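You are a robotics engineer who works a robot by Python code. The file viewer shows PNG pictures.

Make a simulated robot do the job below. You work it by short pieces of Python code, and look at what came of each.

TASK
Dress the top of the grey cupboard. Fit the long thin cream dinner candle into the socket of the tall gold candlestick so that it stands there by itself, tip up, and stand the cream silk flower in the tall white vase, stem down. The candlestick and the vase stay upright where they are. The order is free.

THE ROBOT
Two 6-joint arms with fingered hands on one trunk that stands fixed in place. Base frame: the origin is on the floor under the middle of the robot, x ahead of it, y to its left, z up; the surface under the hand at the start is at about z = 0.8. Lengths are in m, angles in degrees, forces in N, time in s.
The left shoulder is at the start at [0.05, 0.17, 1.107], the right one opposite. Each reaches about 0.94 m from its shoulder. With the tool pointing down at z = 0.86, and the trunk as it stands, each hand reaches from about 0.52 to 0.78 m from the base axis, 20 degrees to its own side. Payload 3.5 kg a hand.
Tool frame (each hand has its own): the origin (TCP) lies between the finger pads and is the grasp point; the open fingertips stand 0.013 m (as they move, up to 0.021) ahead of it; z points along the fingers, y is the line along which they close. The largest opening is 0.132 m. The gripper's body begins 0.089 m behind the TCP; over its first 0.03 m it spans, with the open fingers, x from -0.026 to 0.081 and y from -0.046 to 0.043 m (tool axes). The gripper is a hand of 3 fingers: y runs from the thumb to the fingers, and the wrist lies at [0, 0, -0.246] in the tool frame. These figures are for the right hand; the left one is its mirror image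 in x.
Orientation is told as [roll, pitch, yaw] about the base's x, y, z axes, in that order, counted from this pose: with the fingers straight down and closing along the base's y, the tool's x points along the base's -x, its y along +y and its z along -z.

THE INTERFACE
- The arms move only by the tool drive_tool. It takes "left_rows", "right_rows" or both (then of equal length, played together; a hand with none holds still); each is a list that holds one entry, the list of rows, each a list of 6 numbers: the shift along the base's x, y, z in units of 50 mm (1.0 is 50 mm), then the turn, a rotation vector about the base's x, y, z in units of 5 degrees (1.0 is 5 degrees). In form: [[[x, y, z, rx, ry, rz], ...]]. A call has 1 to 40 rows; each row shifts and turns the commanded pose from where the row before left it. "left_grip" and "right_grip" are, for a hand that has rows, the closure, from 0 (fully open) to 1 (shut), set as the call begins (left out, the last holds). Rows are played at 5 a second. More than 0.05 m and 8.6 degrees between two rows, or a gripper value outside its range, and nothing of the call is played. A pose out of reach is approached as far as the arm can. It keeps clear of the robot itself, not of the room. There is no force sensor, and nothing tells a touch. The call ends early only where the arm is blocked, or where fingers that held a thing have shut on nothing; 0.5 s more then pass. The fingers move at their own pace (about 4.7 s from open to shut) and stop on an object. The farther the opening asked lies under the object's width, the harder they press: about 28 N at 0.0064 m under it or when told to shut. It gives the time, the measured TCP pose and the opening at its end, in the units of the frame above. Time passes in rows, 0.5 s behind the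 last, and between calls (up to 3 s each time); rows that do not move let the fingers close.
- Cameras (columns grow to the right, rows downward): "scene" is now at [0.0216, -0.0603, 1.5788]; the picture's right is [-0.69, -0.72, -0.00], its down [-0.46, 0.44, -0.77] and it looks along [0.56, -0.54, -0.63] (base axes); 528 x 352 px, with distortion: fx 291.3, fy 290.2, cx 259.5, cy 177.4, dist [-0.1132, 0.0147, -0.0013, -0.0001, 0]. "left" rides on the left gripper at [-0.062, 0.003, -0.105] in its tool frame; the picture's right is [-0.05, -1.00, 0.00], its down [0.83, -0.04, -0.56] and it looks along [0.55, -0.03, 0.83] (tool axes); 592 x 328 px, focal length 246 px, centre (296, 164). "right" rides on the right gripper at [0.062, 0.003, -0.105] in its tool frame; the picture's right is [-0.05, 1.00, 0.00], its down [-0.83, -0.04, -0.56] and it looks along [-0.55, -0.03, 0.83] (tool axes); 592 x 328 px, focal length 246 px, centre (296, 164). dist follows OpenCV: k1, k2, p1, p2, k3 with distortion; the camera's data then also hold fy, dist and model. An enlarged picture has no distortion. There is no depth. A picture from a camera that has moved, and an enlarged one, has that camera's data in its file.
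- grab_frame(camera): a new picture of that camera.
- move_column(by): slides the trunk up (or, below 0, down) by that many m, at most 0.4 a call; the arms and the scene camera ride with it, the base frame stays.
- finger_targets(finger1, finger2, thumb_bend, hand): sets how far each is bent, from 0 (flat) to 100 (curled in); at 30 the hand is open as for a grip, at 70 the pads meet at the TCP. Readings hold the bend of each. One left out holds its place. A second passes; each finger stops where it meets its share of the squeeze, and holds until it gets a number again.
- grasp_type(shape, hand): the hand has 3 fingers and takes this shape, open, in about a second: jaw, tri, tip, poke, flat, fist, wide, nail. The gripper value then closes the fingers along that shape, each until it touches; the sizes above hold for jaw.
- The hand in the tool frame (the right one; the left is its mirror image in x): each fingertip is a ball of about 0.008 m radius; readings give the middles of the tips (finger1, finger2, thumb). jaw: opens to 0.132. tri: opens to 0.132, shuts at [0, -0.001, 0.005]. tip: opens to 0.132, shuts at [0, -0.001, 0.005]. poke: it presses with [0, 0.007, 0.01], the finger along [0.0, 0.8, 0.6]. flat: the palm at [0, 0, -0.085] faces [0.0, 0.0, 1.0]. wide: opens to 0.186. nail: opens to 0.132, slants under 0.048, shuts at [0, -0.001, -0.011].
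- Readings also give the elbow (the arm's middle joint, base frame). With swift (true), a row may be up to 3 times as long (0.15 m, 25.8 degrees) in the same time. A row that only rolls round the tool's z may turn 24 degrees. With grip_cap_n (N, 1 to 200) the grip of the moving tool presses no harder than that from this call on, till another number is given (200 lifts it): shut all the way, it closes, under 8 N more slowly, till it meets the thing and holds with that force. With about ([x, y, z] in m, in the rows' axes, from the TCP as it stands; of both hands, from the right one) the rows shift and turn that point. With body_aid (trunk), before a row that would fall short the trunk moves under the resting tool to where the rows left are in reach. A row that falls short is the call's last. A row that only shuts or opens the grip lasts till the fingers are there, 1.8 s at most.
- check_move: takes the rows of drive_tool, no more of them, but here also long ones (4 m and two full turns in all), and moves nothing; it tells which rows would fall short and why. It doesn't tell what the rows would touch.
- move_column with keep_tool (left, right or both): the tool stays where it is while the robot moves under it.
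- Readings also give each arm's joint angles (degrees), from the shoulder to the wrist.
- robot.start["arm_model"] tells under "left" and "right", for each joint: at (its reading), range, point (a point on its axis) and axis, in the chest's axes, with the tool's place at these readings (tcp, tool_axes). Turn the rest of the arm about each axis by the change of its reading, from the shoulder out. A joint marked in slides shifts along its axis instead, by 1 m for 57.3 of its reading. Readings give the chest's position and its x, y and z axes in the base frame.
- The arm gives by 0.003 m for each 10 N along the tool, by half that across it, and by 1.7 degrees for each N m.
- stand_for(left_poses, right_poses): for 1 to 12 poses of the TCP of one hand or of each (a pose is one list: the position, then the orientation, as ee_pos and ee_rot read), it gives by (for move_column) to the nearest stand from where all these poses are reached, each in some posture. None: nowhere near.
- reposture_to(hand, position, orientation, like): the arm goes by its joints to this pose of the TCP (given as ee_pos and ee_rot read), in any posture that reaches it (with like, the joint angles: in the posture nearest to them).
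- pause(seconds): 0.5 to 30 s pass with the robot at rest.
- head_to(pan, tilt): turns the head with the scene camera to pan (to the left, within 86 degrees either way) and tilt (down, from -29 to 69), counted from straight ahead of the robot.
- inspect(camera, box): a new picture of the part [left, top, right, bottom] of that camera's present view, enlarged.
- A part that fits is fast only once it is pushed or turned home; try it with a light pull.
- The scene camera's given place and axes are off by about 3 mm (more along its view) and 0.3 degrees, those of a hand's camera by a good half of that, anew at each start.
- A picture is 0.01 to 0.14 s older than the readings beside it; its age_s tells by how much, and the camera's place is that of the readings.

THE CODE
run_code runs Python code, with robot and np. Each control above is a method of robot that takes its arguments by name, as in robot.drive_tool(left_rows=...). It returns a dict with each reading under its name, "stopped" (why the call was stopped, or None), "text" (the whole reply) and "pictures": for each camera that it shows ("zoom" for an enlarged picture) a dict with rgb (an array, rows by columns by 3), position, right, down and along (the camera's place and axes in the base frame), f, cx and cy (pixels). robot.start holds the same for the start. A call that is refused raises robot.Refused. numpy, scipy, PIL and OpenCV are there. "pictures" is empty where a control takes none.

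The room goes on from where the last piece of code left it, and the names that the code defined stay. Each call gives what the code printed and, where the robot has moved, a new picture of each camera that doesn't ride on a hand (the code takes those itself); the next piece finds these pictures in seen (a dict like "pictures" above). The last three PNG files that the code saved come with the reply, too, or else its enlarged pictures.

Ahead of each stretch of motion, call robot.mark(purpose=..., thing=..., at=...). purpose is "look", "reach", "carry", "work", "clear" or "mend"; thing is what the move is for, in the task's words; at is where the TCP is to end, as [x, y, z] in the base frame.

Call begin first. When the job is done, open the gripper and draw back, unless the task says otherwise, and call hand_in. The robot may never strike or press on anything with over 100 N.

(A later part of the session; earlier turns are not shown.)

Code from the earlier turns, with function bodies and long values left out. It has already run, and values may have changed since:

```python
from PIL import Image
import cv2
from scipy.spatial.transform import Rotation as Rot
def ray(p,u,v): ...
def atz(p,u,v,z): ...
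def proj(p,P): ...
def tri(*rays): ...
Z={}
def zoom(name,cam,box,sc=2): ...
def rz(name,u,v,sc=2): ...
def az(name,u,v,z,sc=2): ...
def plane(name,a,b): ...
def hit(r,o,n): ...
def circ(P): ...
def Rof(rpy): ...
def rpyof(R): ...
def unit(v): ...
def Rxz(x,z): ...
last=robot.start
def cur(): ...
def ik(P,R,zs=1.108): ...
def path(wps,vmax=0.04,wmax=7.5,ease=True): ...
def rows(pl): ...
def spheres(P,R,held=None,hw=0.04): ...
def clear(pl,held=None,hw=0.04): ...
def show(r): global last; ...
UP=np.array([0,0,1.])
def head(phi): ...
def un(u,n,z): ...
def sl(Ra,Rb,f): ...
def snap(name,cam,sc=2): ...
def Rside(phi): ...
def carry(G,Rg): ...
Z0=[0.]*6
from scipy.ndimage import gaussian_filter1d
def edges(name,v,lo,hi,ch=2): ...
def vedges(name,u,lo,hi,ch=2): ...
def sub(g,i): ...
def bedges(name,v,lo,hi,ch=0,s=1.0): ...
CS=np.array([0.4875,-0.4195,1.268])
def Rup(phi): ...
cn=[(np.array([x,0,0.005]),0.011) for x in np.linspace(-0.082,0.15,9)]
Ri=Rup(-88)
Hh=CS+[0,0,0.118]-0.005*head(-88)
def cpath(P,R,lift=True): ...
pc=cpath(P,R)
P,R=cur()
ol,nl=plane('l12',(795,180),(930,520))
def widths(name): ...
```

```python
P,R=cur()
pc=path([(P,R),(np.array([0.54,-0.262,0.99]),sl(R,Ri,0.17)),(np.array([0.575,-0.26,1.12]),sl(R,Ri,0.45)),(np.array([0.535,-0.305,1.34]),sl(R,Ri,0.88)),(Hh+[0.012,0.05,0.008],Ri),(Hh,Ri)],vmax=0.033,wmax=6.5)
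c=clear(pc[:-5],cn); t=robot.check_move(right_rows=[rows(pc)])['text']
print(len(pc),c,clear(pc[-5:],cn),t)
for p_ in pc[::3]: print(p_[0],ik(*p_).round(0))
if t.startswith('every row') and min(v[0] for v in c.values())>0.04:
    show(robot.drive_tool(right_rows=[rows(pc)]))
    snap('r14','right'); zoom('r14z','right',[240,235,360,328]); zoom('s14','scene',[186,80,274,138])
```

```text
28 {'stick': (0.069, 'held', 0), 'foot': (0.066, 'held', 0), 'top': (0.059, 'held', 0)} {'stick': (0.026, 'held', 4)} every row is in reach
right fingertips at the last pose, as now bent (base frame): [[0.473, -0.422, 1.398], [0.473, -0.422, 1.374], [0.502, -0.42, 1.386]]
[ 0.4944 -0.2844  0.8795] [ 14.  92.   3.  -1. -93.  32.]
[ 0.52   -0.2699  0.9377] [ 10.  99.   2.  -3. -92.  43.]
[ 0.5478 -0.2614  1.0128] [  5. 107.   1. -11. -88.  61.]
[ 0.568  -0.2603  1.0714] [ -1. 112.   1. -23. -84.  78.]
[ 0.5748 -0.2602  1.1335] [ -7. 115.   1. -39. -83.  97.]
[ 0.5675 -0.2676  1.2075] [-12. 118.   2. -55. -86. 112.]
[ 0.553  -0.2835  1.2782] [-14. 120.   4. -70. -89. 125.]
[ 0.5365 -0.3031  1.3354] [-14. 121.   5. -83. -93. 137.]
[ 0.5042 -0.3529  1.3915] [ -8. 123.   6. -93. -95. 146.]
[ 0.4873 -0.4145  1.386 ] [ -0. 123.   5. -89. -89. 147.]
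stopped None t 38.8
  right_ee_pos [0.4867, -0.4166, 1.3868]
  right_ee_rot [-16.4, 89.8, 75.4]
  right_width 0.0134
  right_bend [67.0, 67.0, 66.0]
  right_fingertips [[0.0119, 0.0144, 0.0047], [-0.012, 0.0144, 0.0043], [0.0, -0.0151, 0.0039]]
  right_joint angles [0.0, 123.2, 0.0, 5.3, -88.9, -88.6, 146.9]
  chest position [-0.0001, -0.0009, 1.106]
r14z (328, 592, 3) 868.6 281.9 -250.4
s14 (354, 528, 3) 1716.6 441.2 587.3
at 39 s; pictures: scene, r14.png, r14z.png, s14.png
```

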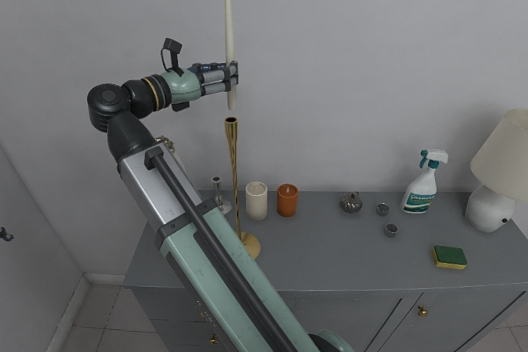

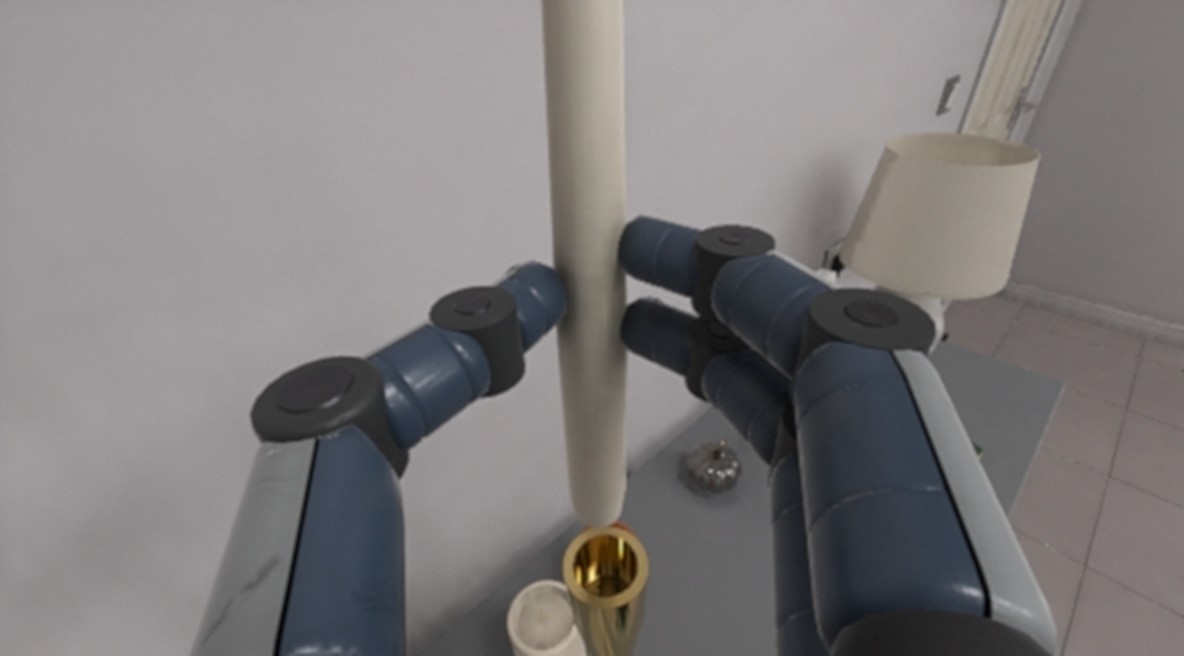

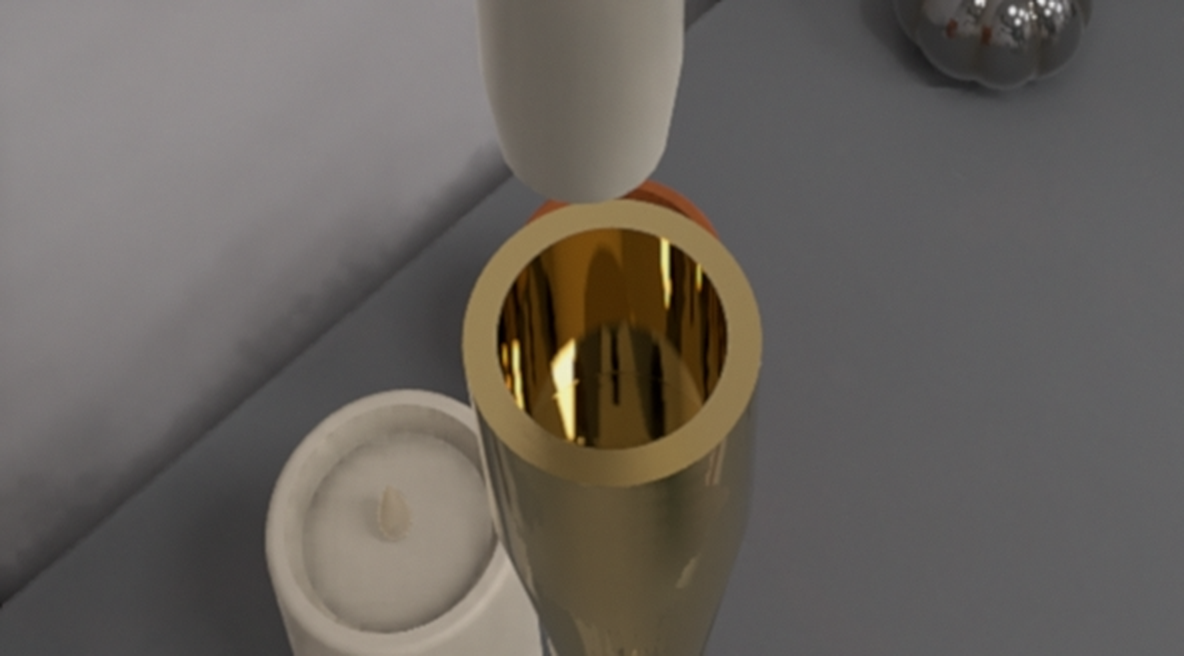

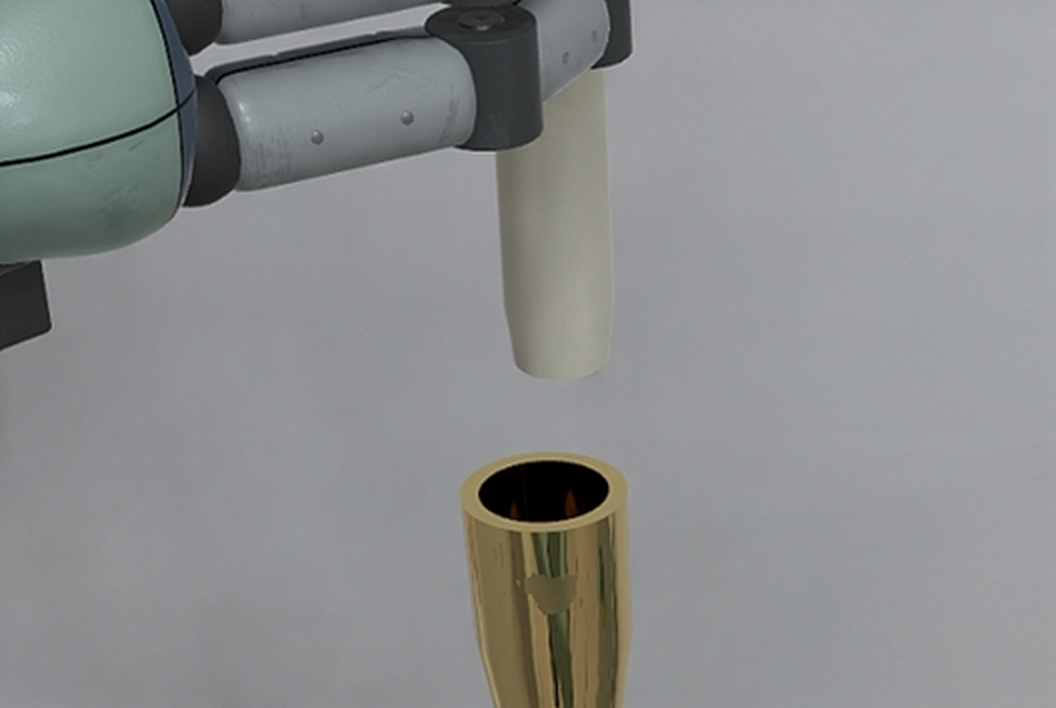

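```python
zoom('s14b','scene',[150,0,330,135])
S_,e=tri(rz('s14',543.5,490.5),rz('r14z',612,336)); print('socket',S_,e)
print(circ([az('r14z',*uv,S_[2]) for uv in [(496,340),(728,340),(612,228),(612,449)]]))
print(circ([az('s14',*uv,S_[2]) for uv in [(478,494),(609,489),(545,460),(543,522)]]))
def axis_plane(name,vs,lo,hi,fn,s=1.0):
    p=Z[name]; im=fn(p['rgb'].astype(float)); D=[]
    for v in vs:
        g=gaussian_filter1d(im[v-2:v+3].mean(0),s,order=1); a=sub(g,lo+np.argmax(g[lo:hi])); b=sub(g,lo+np.argmin(g[lo:hi]))
        D.append(unit(ray(p,a,v)[1]+ray(p,b,v)[1])); print(name,v,round(a,1),round(b,1))
    D=np.array(D); n=np.linalg.svd(D)[2][-1]; print('res',D@n*p['f']); return p['position'],n
yel=lambda im: im[...,1]-im[...,2]
o1,n1=axis_plane('r14',[10,40,70,95,190,210,228],262,320,yel)
o2,n2=axis_plane('s14b',[15,40,70,100,130,150,255,265,275],205,265,yel)
d=unit(np.cross(n1,n2)); d*=np.sign(d[2]); print('dir',d)
def axat(z): return np.linalg.solve(np.array([n1,n2,UP]),[n1@o1,n2@o2,z])
for z in(1.268,1.295,1.387,1.5): print(axat(z),axat(z)-S_)
print('butt',hit(rz('s14',561,361),o1,n1),tri(rz('s14',561,361),rz('r14z',584,130)))
# depth of socket: far edge of floor
o,dd=rz('r14z',620,324); far=S_[:2]+0.012*head(-88)[:2]; t=((far-o[:2])@dd[:2])/(dd[:2]@dd[:2]); print('floor',o+t*dd)
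```

```text
s14b (354, 528, 3) 704.8 315.0 457.2
socket [ 0.4881 -0.4183  1.2684] [0.0007673002244852123, 0.0007673002244851519]
(array([ 0.4884, -0.4179]), np.float64(0.012459243507807496), np.float64(4.3402071731694913e-05))
(array([ 0.4884, -0.4194]), np.float64(0.012336614916932921), np.float64(2.7507453352582437e-05))
r14 10 270.6 310.6
r14 40 272.6 311.3
r14 70 273.5 311.9
r14 95 274.3 312.3
r14 190 279.9 313.2
r14 210 280.8 312.6
r14 228 282.9 312.6
res [-0.1185  0.2295  0.0183 -0.1544  0.1498 -0.2948  0.1734]
s14b 15 227.1 244.1
s14b 40 227.9 245.7
s14b 70 228.7 247.7
s14b 100 229.9 249.9
s14b 130 230.4 251.5
s14b 150 231.0 253.0
s14b 255 235.9 258.4
s14b 265 236.6 258.9
s14b 275 236.8 259.3
res [ 0.0093 -0.0018 -0.0329  0.2157 -0.1486 -0.0936 -0.0049  0.0952 -0.0376]
dir [-0.0293  0.0048  0.9996]
[ 0.4915 -0.4275  1.268 ] [ 0.0034 -0.0092 -0.0004]
[ 0.4907 -0.4274  1.295 ] [ 0.0026 -0.0091  0.0266]
[ 0.488 -0.427  1.387] [-0.0001 -0.0086  0.1186]
[ 0.4847 -0.4264  1.5   ] [-0.0034 -0.0081  0.2316]
butt [ 0.4908 -0.4275  1.2914] (array([ 0.4904, -0.4268,  1.2916]), [0.0002844345823050002, 0.00028443458230483566])
floor [ 0.4882 -0.4303  1.249 ]
at 39 s; pictures: s14b.png
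```

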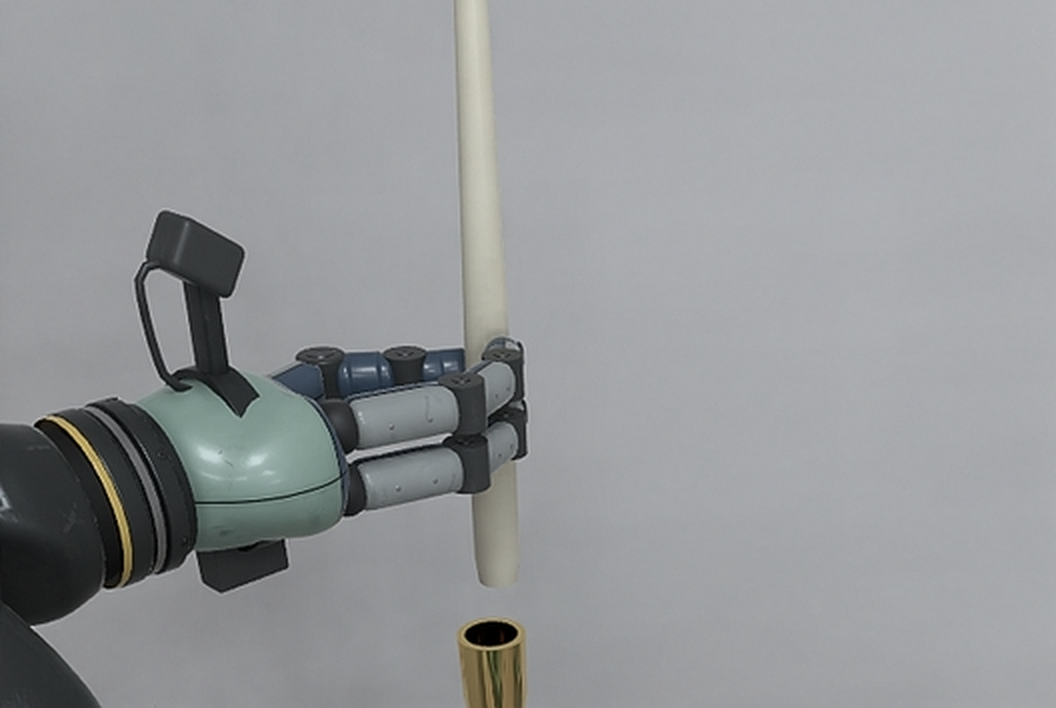

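```python
SK=np.array([0.4884,-0.4193,1.2684]); Bt=np.array([0.4908,-0.4274,1.2915])
P,R=cur()
dR=Rot.from_rotvec(np.cross(d,UP)).as_matrix()
T=SK+[0,0,0.005]+dR@(P-Bt); R2=dR@R
pl=[(P,R),(P+(T-P)*[0.6,0.6,0.3],sl(R,R2,0.6)),(P+(T-P)*[1,1,0.7],R2),(T,R2)]
print(T)
show(robot.drive_tool(right_rows=[rows(pl)]))
def measure(k,vs2=[40,70,100,130,150,170,275,283,290]):
    snap('r'+k,'right'); zoom('s'+k+'b','scene',[150,0,330,135]); zoom('r'+k+'z','right',[240,215,360,308]); zoom('s'+k,'scene',[186,80,274,138])
measure('15')
```

```text
[ 0.4871 -0.409   1.3688]
stopped None t 39.9
  right_ee_pos [0.4874, -0.4074, 1.3692]
  right_ee_rot [60.9, 88.4, 152.4]
  right_width 0.0134
  right_bend [67.0, 67.0, 66.0]
  right_fingertips [[0.0119, 0.0144, 0.0047], [-0.012, 0.0144, 0.0043], [0.0, -0.0151, 0.0039]]
  right_joint angles [-1.1, 121.7, 0.0, 4.9, -89.0, -89.8, 146.9]
  chest position [-0.0002, -0.0009, 1.106]
s15b (354, 528, 3) 704.8 315.0 457.2
r15z (328, 592, 3) 868.6 281.9 -179.9
s15 (354, 528, 3) 1716.6 441.2 587.3
at 40 s; pictures: scene, s15b.png, r15z.png, s15.png
```

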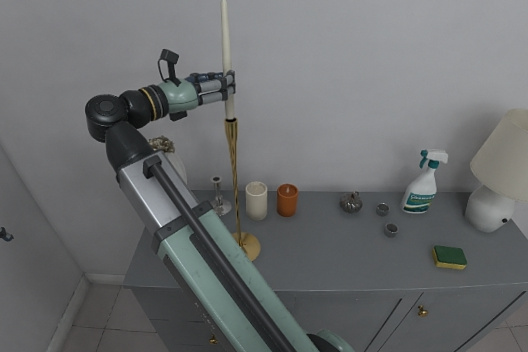

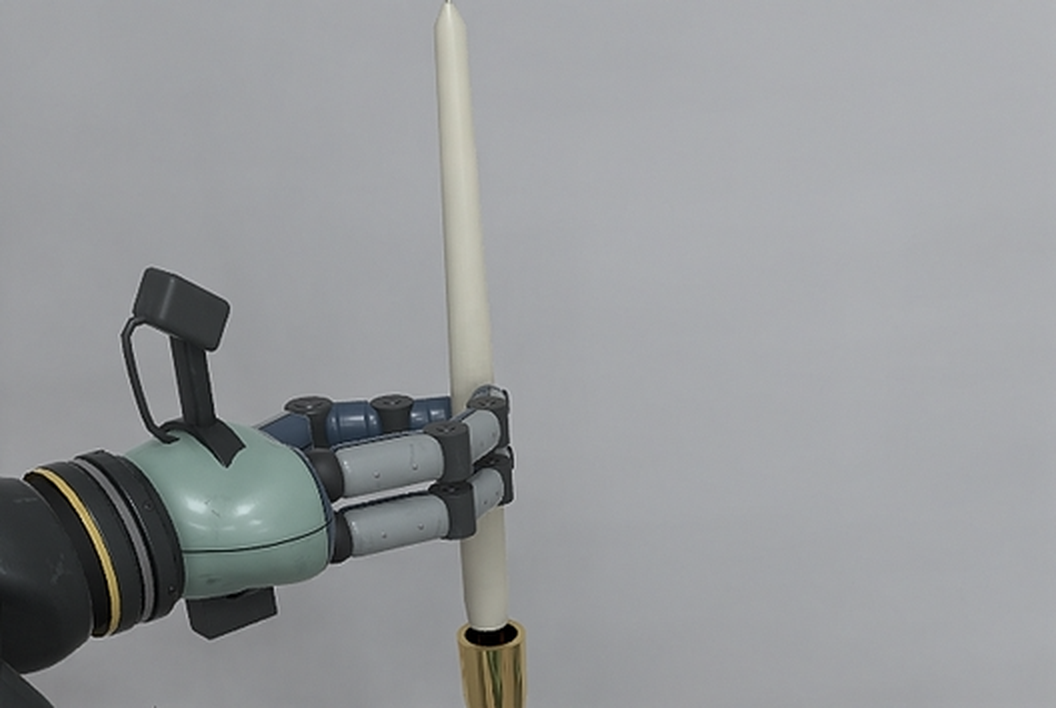

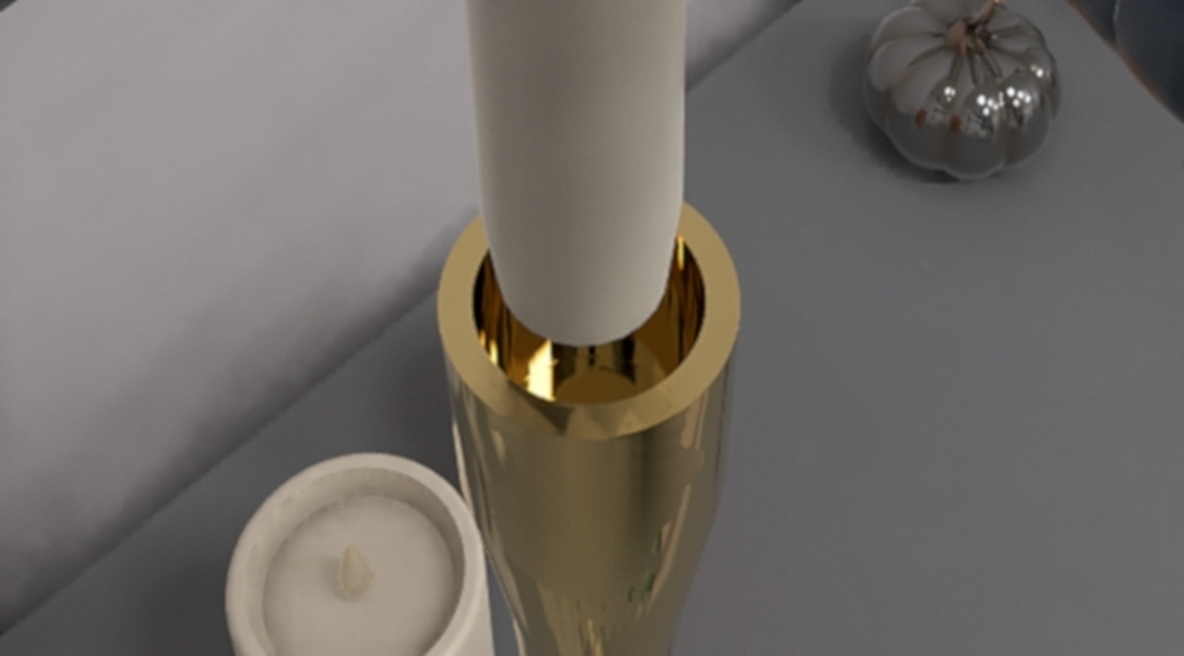

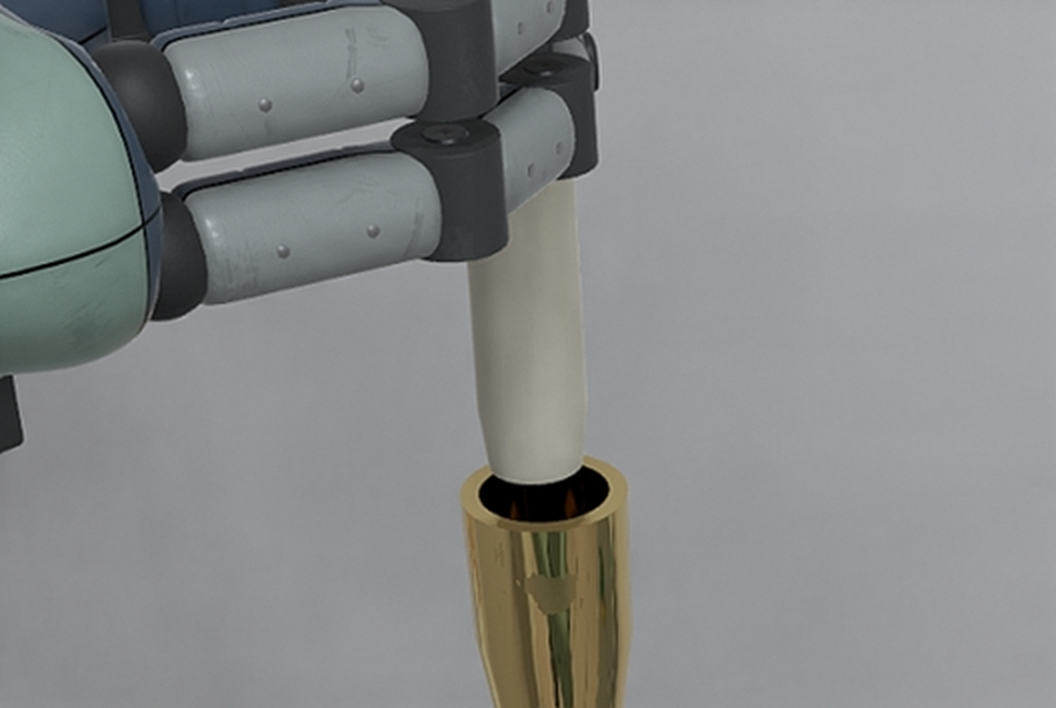

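```python
def shift(*ds): return [[list(map(float,np.r_[np.array(x)/0.05,0,0,0])) for x in ds]]
robot.mark(purpose='work',thing='long thin cream dinner candle',at=[0.487,-0.4085,1.338])
show(robot.drive_tool(right_rows=shift([-0.0005,-0.0008,-0.003],[0,0,-0.005],[0,0,-0.005],[0,0,-0.005],[0,0,-0.004],[0,0,-0.0025])))
measure('16')
```

```text
stopped None t 41.5
  right_ee_pos [0.4874, -0.4095, 1.3427]
  right_ee_rot [60.3, 88.4, 152.0]
  right_width 0.0134
  right_bend [67.0, 67.0, 66.0]
  right_fingertips [[0.0119, 0.0144, 0.0047], [-0.012, 0.0144, 0.0043], [0.0, -0.0151, 0.0039]]
  right_joint angles [-0.9, 119.3, 0.0, 4.1, -88.9, -89.6, 149.4]
  chest position [-0.0001, -0.0009, 1.106]
s16b (354, 528, 3) 704.8 315.0 457.2
r16z (328, 592, 3) 868.6 281.9 -179.9
s16 (354, 528, 3) 1716.6 441.2 587.3
at 41 s; pictures: scene, s16b.png, r16z.png, s16.png
```

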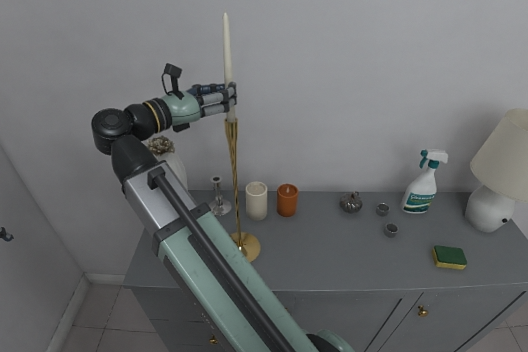

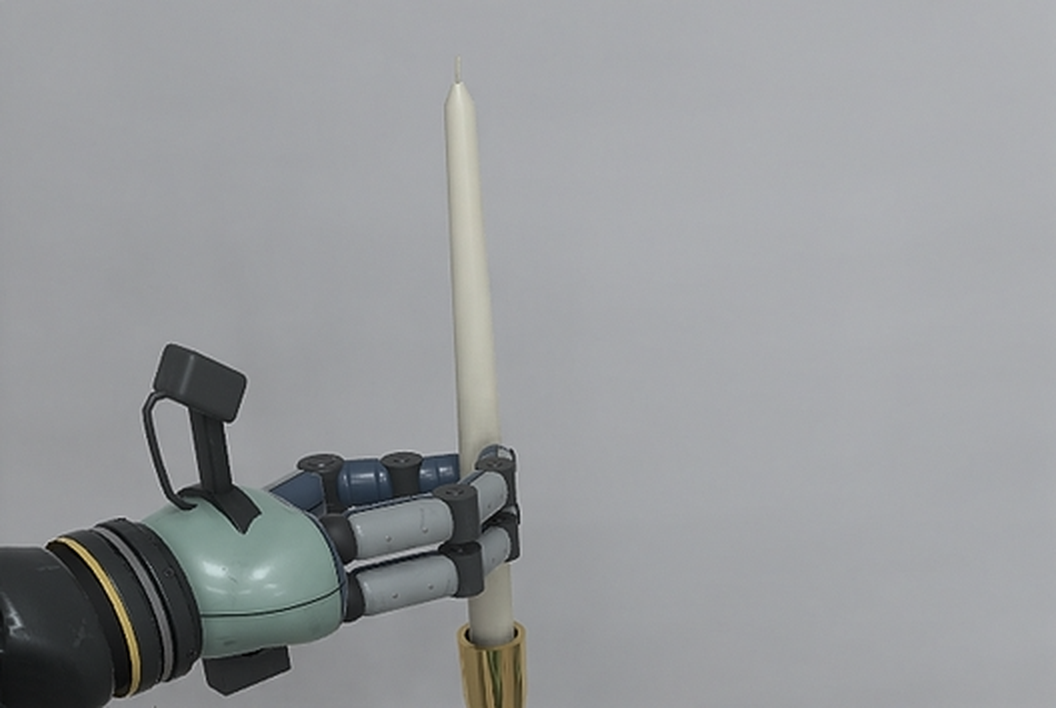

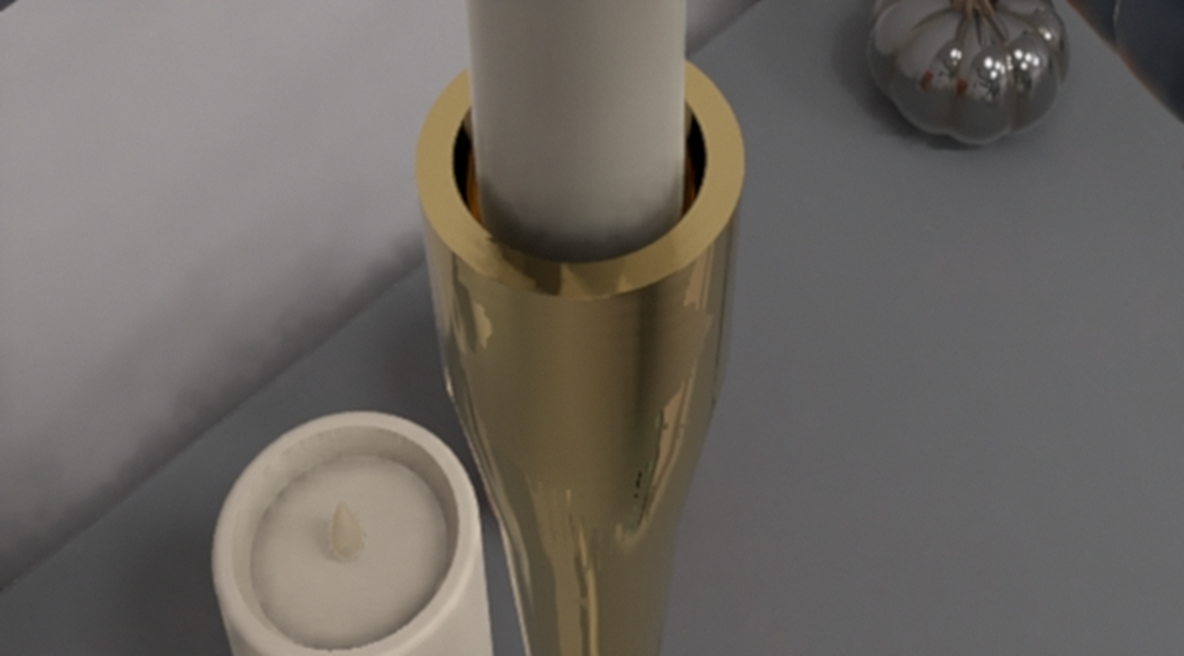

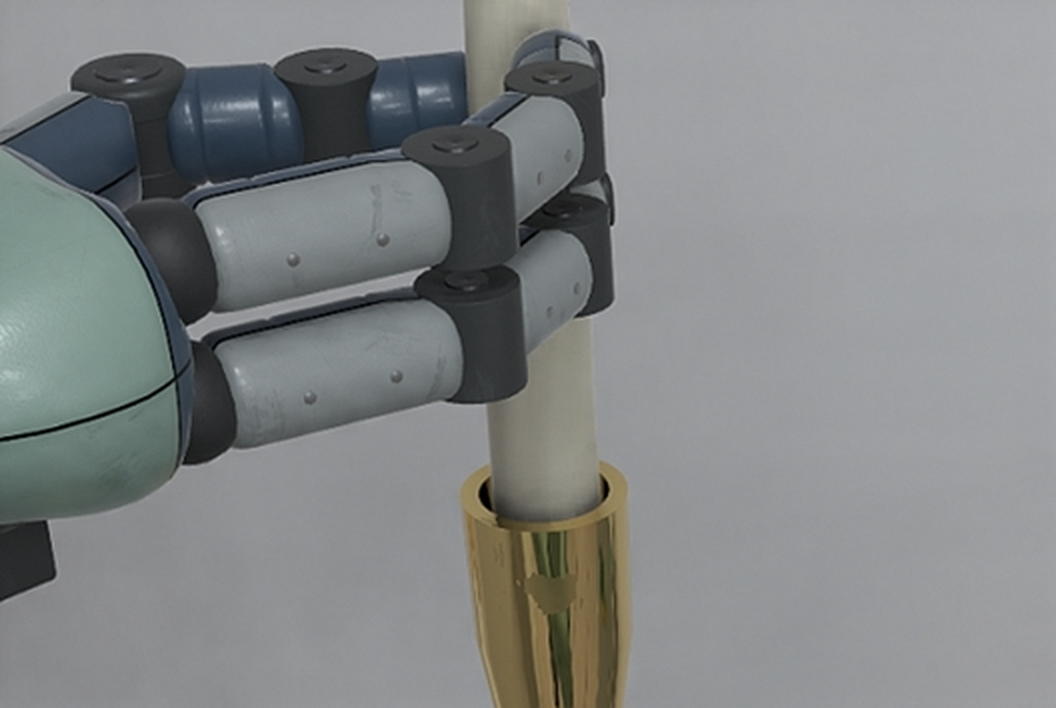

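```python
def tipz():
    p=robot.inspect(camera='scene',box=[184,0,272,58])['pictures']['zoom']; Z['tip']=p
    im=yel(p['rgb'].astype(float)); im=cv2.GaussianBlur(im,(0,0),1.0); m=im>(np.median(im)+np.percentile(im,99))/2
    w=m.sum(1); v=int(np.argmax(w>=24)); u=np.nonzero(m[v])[0].mean()
    o,dd=ray(p,u,v); t=((SK[:2]-o[:2])@dd[:2])/(dd[:2]@dd[:2]); return o+t*dd
t0=tipz(); z0=cur()[0][2]; print(t0,z0)
tp=t0
for i in range(5):
    show(robot.drive_tool(right_rows=shift([0,0,-0.002],[0,0,-0.002])))
    t1=tipz(); print('tip',t1,'d tip',t1[2]-t0[2],'d hand',cur()[0][2]-z0,'cmd',-0.004*(i+1))
    if last['stopped'] or tp[2]-t1[2]<0.0026 or np.linalg.norm(t1[:2]-t0[:2])>0.004: break
    tp=t1
measure('17')
```

```text
[ 0.4872 -0.4209  1.4858] 1.3427
stopped None t 42.2
  right_ee_pos [0.4863, -0.4099, 1.339]
  right_ee_rot [59.7, 88.5, 151.4]
  right_width 0.0134
  right_bend [67.0, 67.0, 66.0]
  right_fingertips [[0.0119, 0.0144, 0.0047], [-0.012, 0.0144, 0.0043], [0.0, -0.0151, 0.0039]]
  right_joint angles [-0.9, 118.9, 0.0, 4.0, -88.9, -89.7, 149.8]
  chest position [-0.0001, -0.0009, 1.106]
tip [ 0.4872 -0.4208  1.4821] d tip -0.003668594609000264 d hand -0.0037000000000000366 cmd -0.004
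stopped None t 42.9
  right_ee_pos [0.4888, -0.4093, 1.3364]
  right_ee_rot [60.5, 88.5, 152.2]
  right_width 0.0134
  right_bend [67.0, 67.0, 66.0]
  right_fingertips [[0.0119, 0.0144, 0.0047], [-0.012, 0.0144, 0.0043], [0.0, -0.0151, 0.0039]]
  right_joint angles [-0.9, 118.5, 0.0, 3.9, -88.9, -89.7, 150.2]
  chest position [-0.0001, -0.0009, 1.106]
tip [ 0.4875 -0.4205  1.4781] d tip -0.007689911438999442 d hand -0.006299999999999972 cmd -0.008
stopped None t 43.7
  right_ee_pos [0.487, -0.4101, 1.3326]
  right_ee_rot [61.0, 88.5, 152.7]
  right_width 0.0134
  right_bend [67.0, 67.0, 66.0]
  right_fingertips [[0.0119, 0.0144, 0.0047], [-0.012, 0.0144, 0.0043], [0.0, -0.0151, 0.0039]]
  right_joint angles [-0.9, 118.1, 0.0, 3.8, -88.9, -89.6, 150.6]
  chest position [-0.0002, -0.0008, 1.106]
tip [ 0.4869 -0.4212  1.4744] d tip -0.011340635078694872 d hand -0.010099999999999998 cmd -0.012
stopped None t 44.3
  right_ee_pos [0.4873, -0.4094, 1.3318]
  right_ee_rot [67.5, 88.7, 159.2]
  right_width 0.0135
  right_bend [67.0, 67.0, 66.0]
  right_fingertips [[0.0119, 0.0144, 0.0047], [-0.012, 0.0144, 0.0043], [0.0, -0.0151, 0.0039]]
  right_joint angles [-1.0, 117.9, 0.0, 3.8, -89.2, -89.6, 150.9]
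  chest position [0.0011, 0.0003, 1.1063]
tip [ 0.4881 -0.4197  1.4744] d tip -0.011344321491820741 d hand -0.01089999999999991 cmd -0.016
s17b (354, 528, 3) 704.8 315.0 457.2
r17z (328, 592, 3) 868.6 281.9 -179.9
s17 (354, 528, 3) 1716.6 441.2 587.3
at 44 s; pictures: scene, s17b.png, r17z.png, s17.png
```

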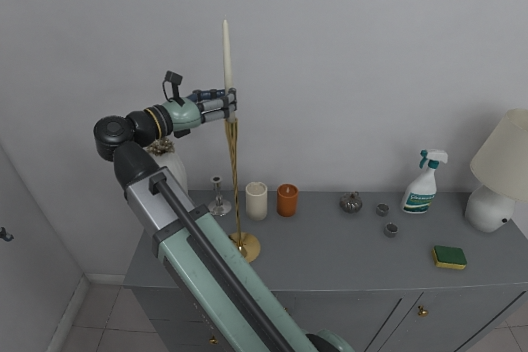

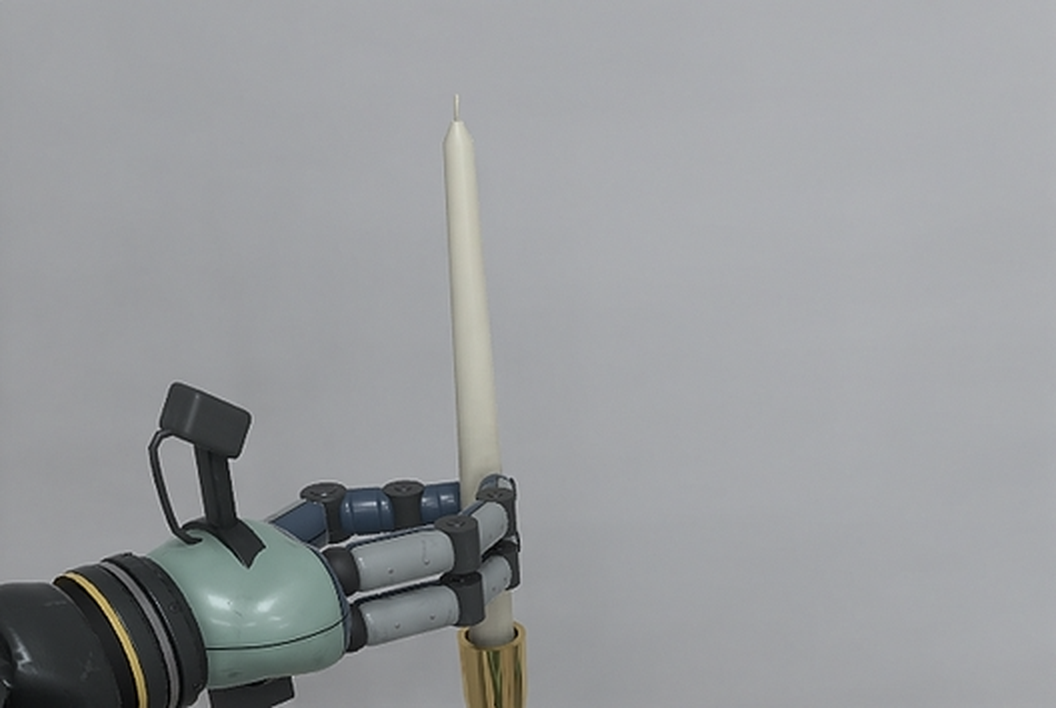

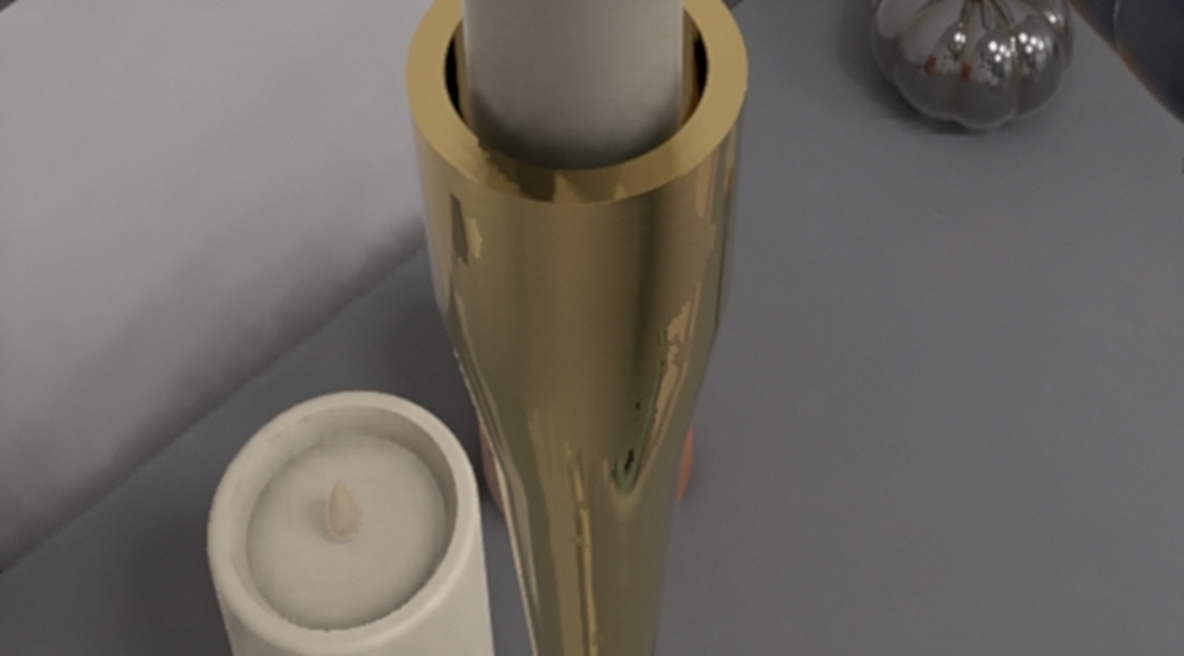

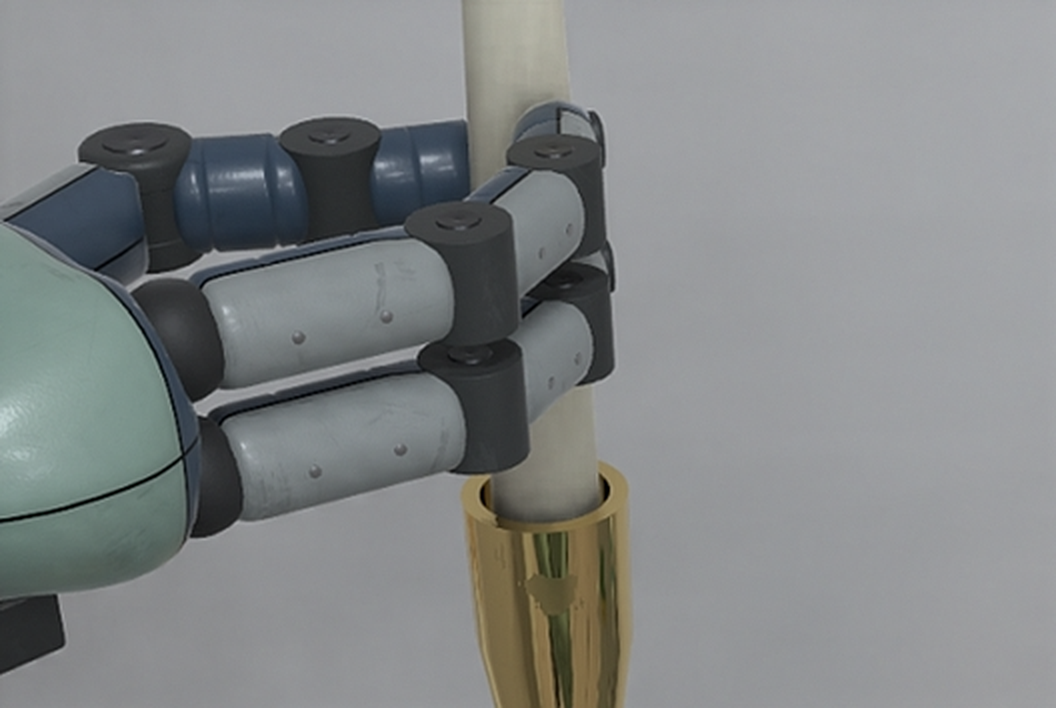

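```python
P,R=cur()
robot.mark(purpose='clear',thing='long thin cream dinner candle',at=list(map(float,P-0.14*head(-88))))
show(robot.drive_tool(right_rows=shift([0,0,0.0035])))
print(tipz())
show(robot.drive_tool(right_rows=[[Z0]],right_grip=0.55))
print(tipz())
measure('18'); snap('r18','right')
```

```text
stopped None t 44.8
  right_ee_pos [0.4863, -0.4102, 1.331]
  right_ee_rot [63.8, 88.5, 155.8]
  right_width 0.0135
  right_bend [67.0, 67.0, 66.0]
  right_fingertips [[0.0119, 0.0144, 0.0047], [-0.012, 0.0144, 0.0043], [0.0, -0.0151, 0.0039]]
  right_joint angles [-0.9, 118.0, 0.0, 3.8, -89.0, -89.5, 150.7]
  chest position [0.0013, 0.0001, 1.1061]
[ 0.4876 -0.4203  1.4743]
stopped None t 46.0
  right_ee_pos [0.4879, -0.4104, 1.3308]
  right_ee_rot [59.7, 88.4, 151.4]
  right_width 0.0592
  right_bend [52.0, 52.0, 52.0]
  right_fingertips [[0.0119, 0.0379, 0.005], [-0.0123, 0.0378, 0.0053], [0.0001, -0.0389, 0.0039]]
  right_joint angles [-0.9, 118.0, 0.0, 3.8, -88.9, -89.6, 150.7]
  chest position [0.0014, -0.0001, 1.1062]
[ 0.488  -0.4198  1.4746]
s18b (354, 528, 3) 704.8 315.0 457.2
r18z (328, 592, 3) 868.6 281.9 -179.9
s18 (354, 528, 3) 1716.6 441.2 587.3
at 47 s; pictures: scene, r18z.png, s18.png, r18.png
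```

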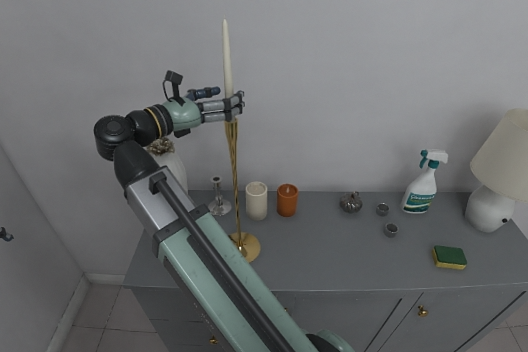

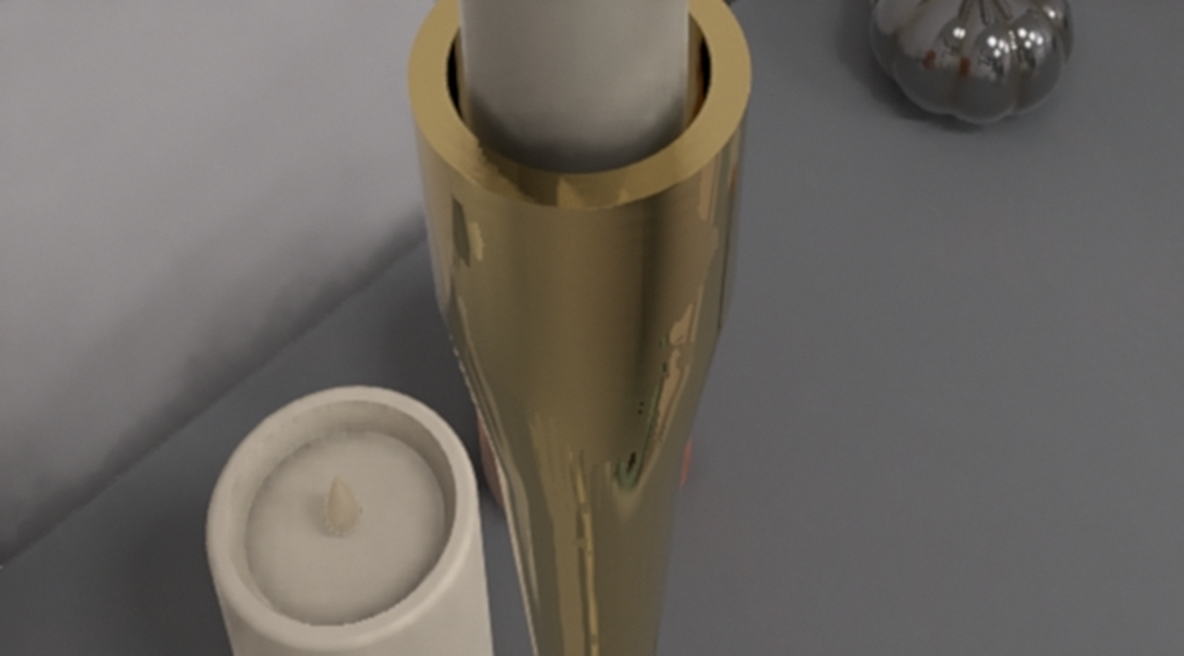

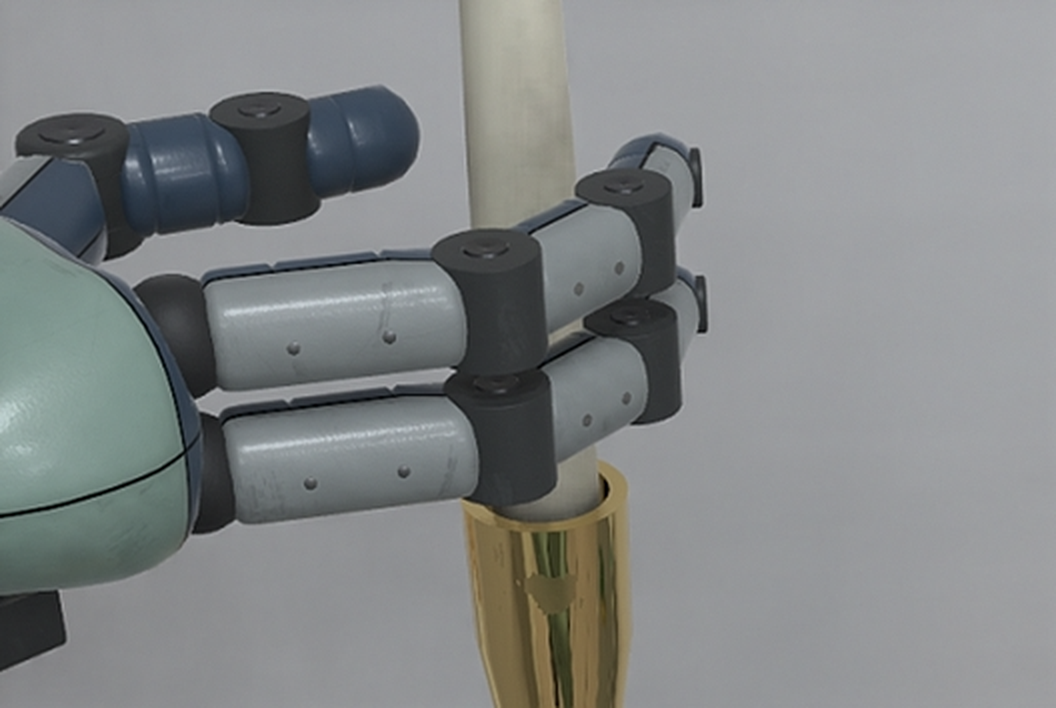

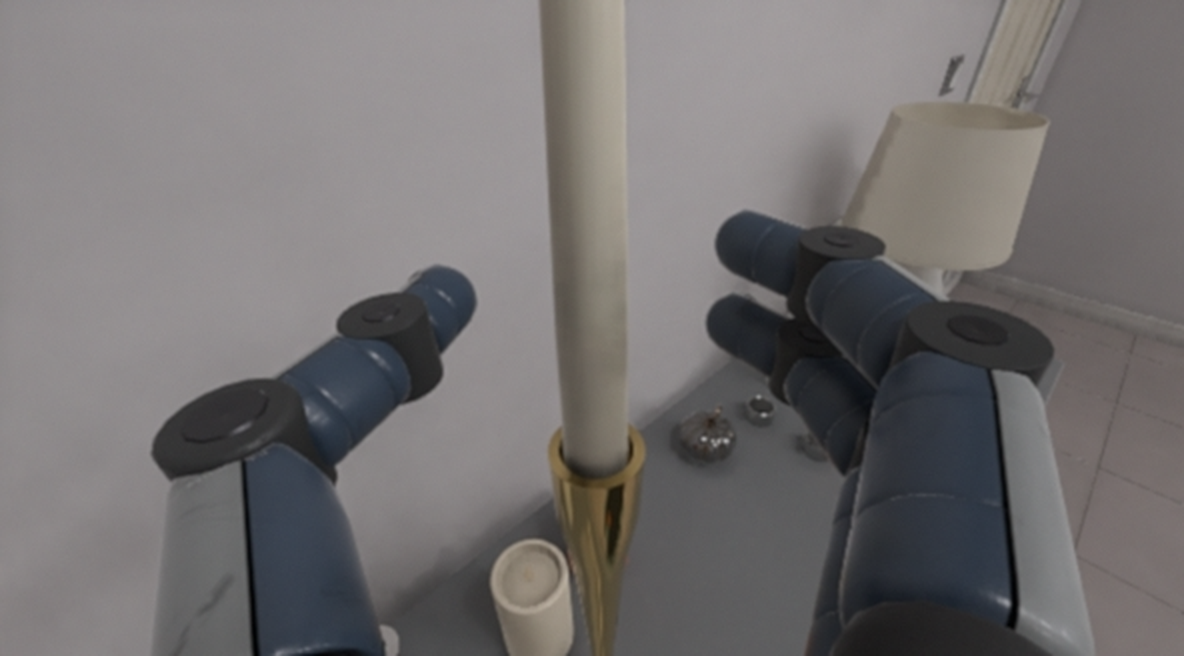

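```python
P,R=cur(); T=P-0.15*head(-88)+[0,0,0.03]
pl=path([(P,R),(T,R)],vmax=0.03)
t=robot.check_move(right_rows=[rows(pl)])['text']; print(t)
if t.startswith('every row'):
    robot.mark(purpose='clear',thing='long thin cream dinner candle',at=list(map(float,T)))
    show(robot.drive_tool(right_rows=[rows(pl)],right_grip=0.0))
    robot.pause(seconds=2.0)
    print(tipz())
    zoom('sf','scene',[100,5,380,280]); snap('rf','right')
    a=robot.start['pictures']['scene']['rgb']; b=robot.grab_frame(camera='scene')['pictures']['scene']['rgb']
    Image.fromarray(((a.astype(float)+b)/2).astype(np.uint8)).resize((1056,704),Image.LANCZOS).save('blend.png')
```

```text
every row is in reach
right fingertips at the last pose, as now bent (base frame): [[0.444, -0.266, 1.374], [0.443, -0.266, 1.35], [0.521, -0.262, 1.36]]
stopped None t 49.7
  right_ee_pos [0.481, -0.2609, 1.3611]
  right_ee_rot [60.1, 88.5, 151.7]
  right_width 0.1316
  right_bend [30.0, 30.0, 30.0]
  right_fingertips [[0.0129, 0.0737, 0.0052], [-0.0113, 0.0744, 0.005], [-0.0008, -0.0755, 0.0037]]
  right_joint angles [-20.1, 119.7, 0.0, 5.7, -98.6, -106.3, 147.9]
  chest position [0.0014, 0.0001, 1.1062]
[ 0.4884 -0.4193  1.4741]
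sf (354, 528, 3) 348.9 290.5 223.9
at 52 s; pictures: scene, sf.png, rf.png, blend.png
```

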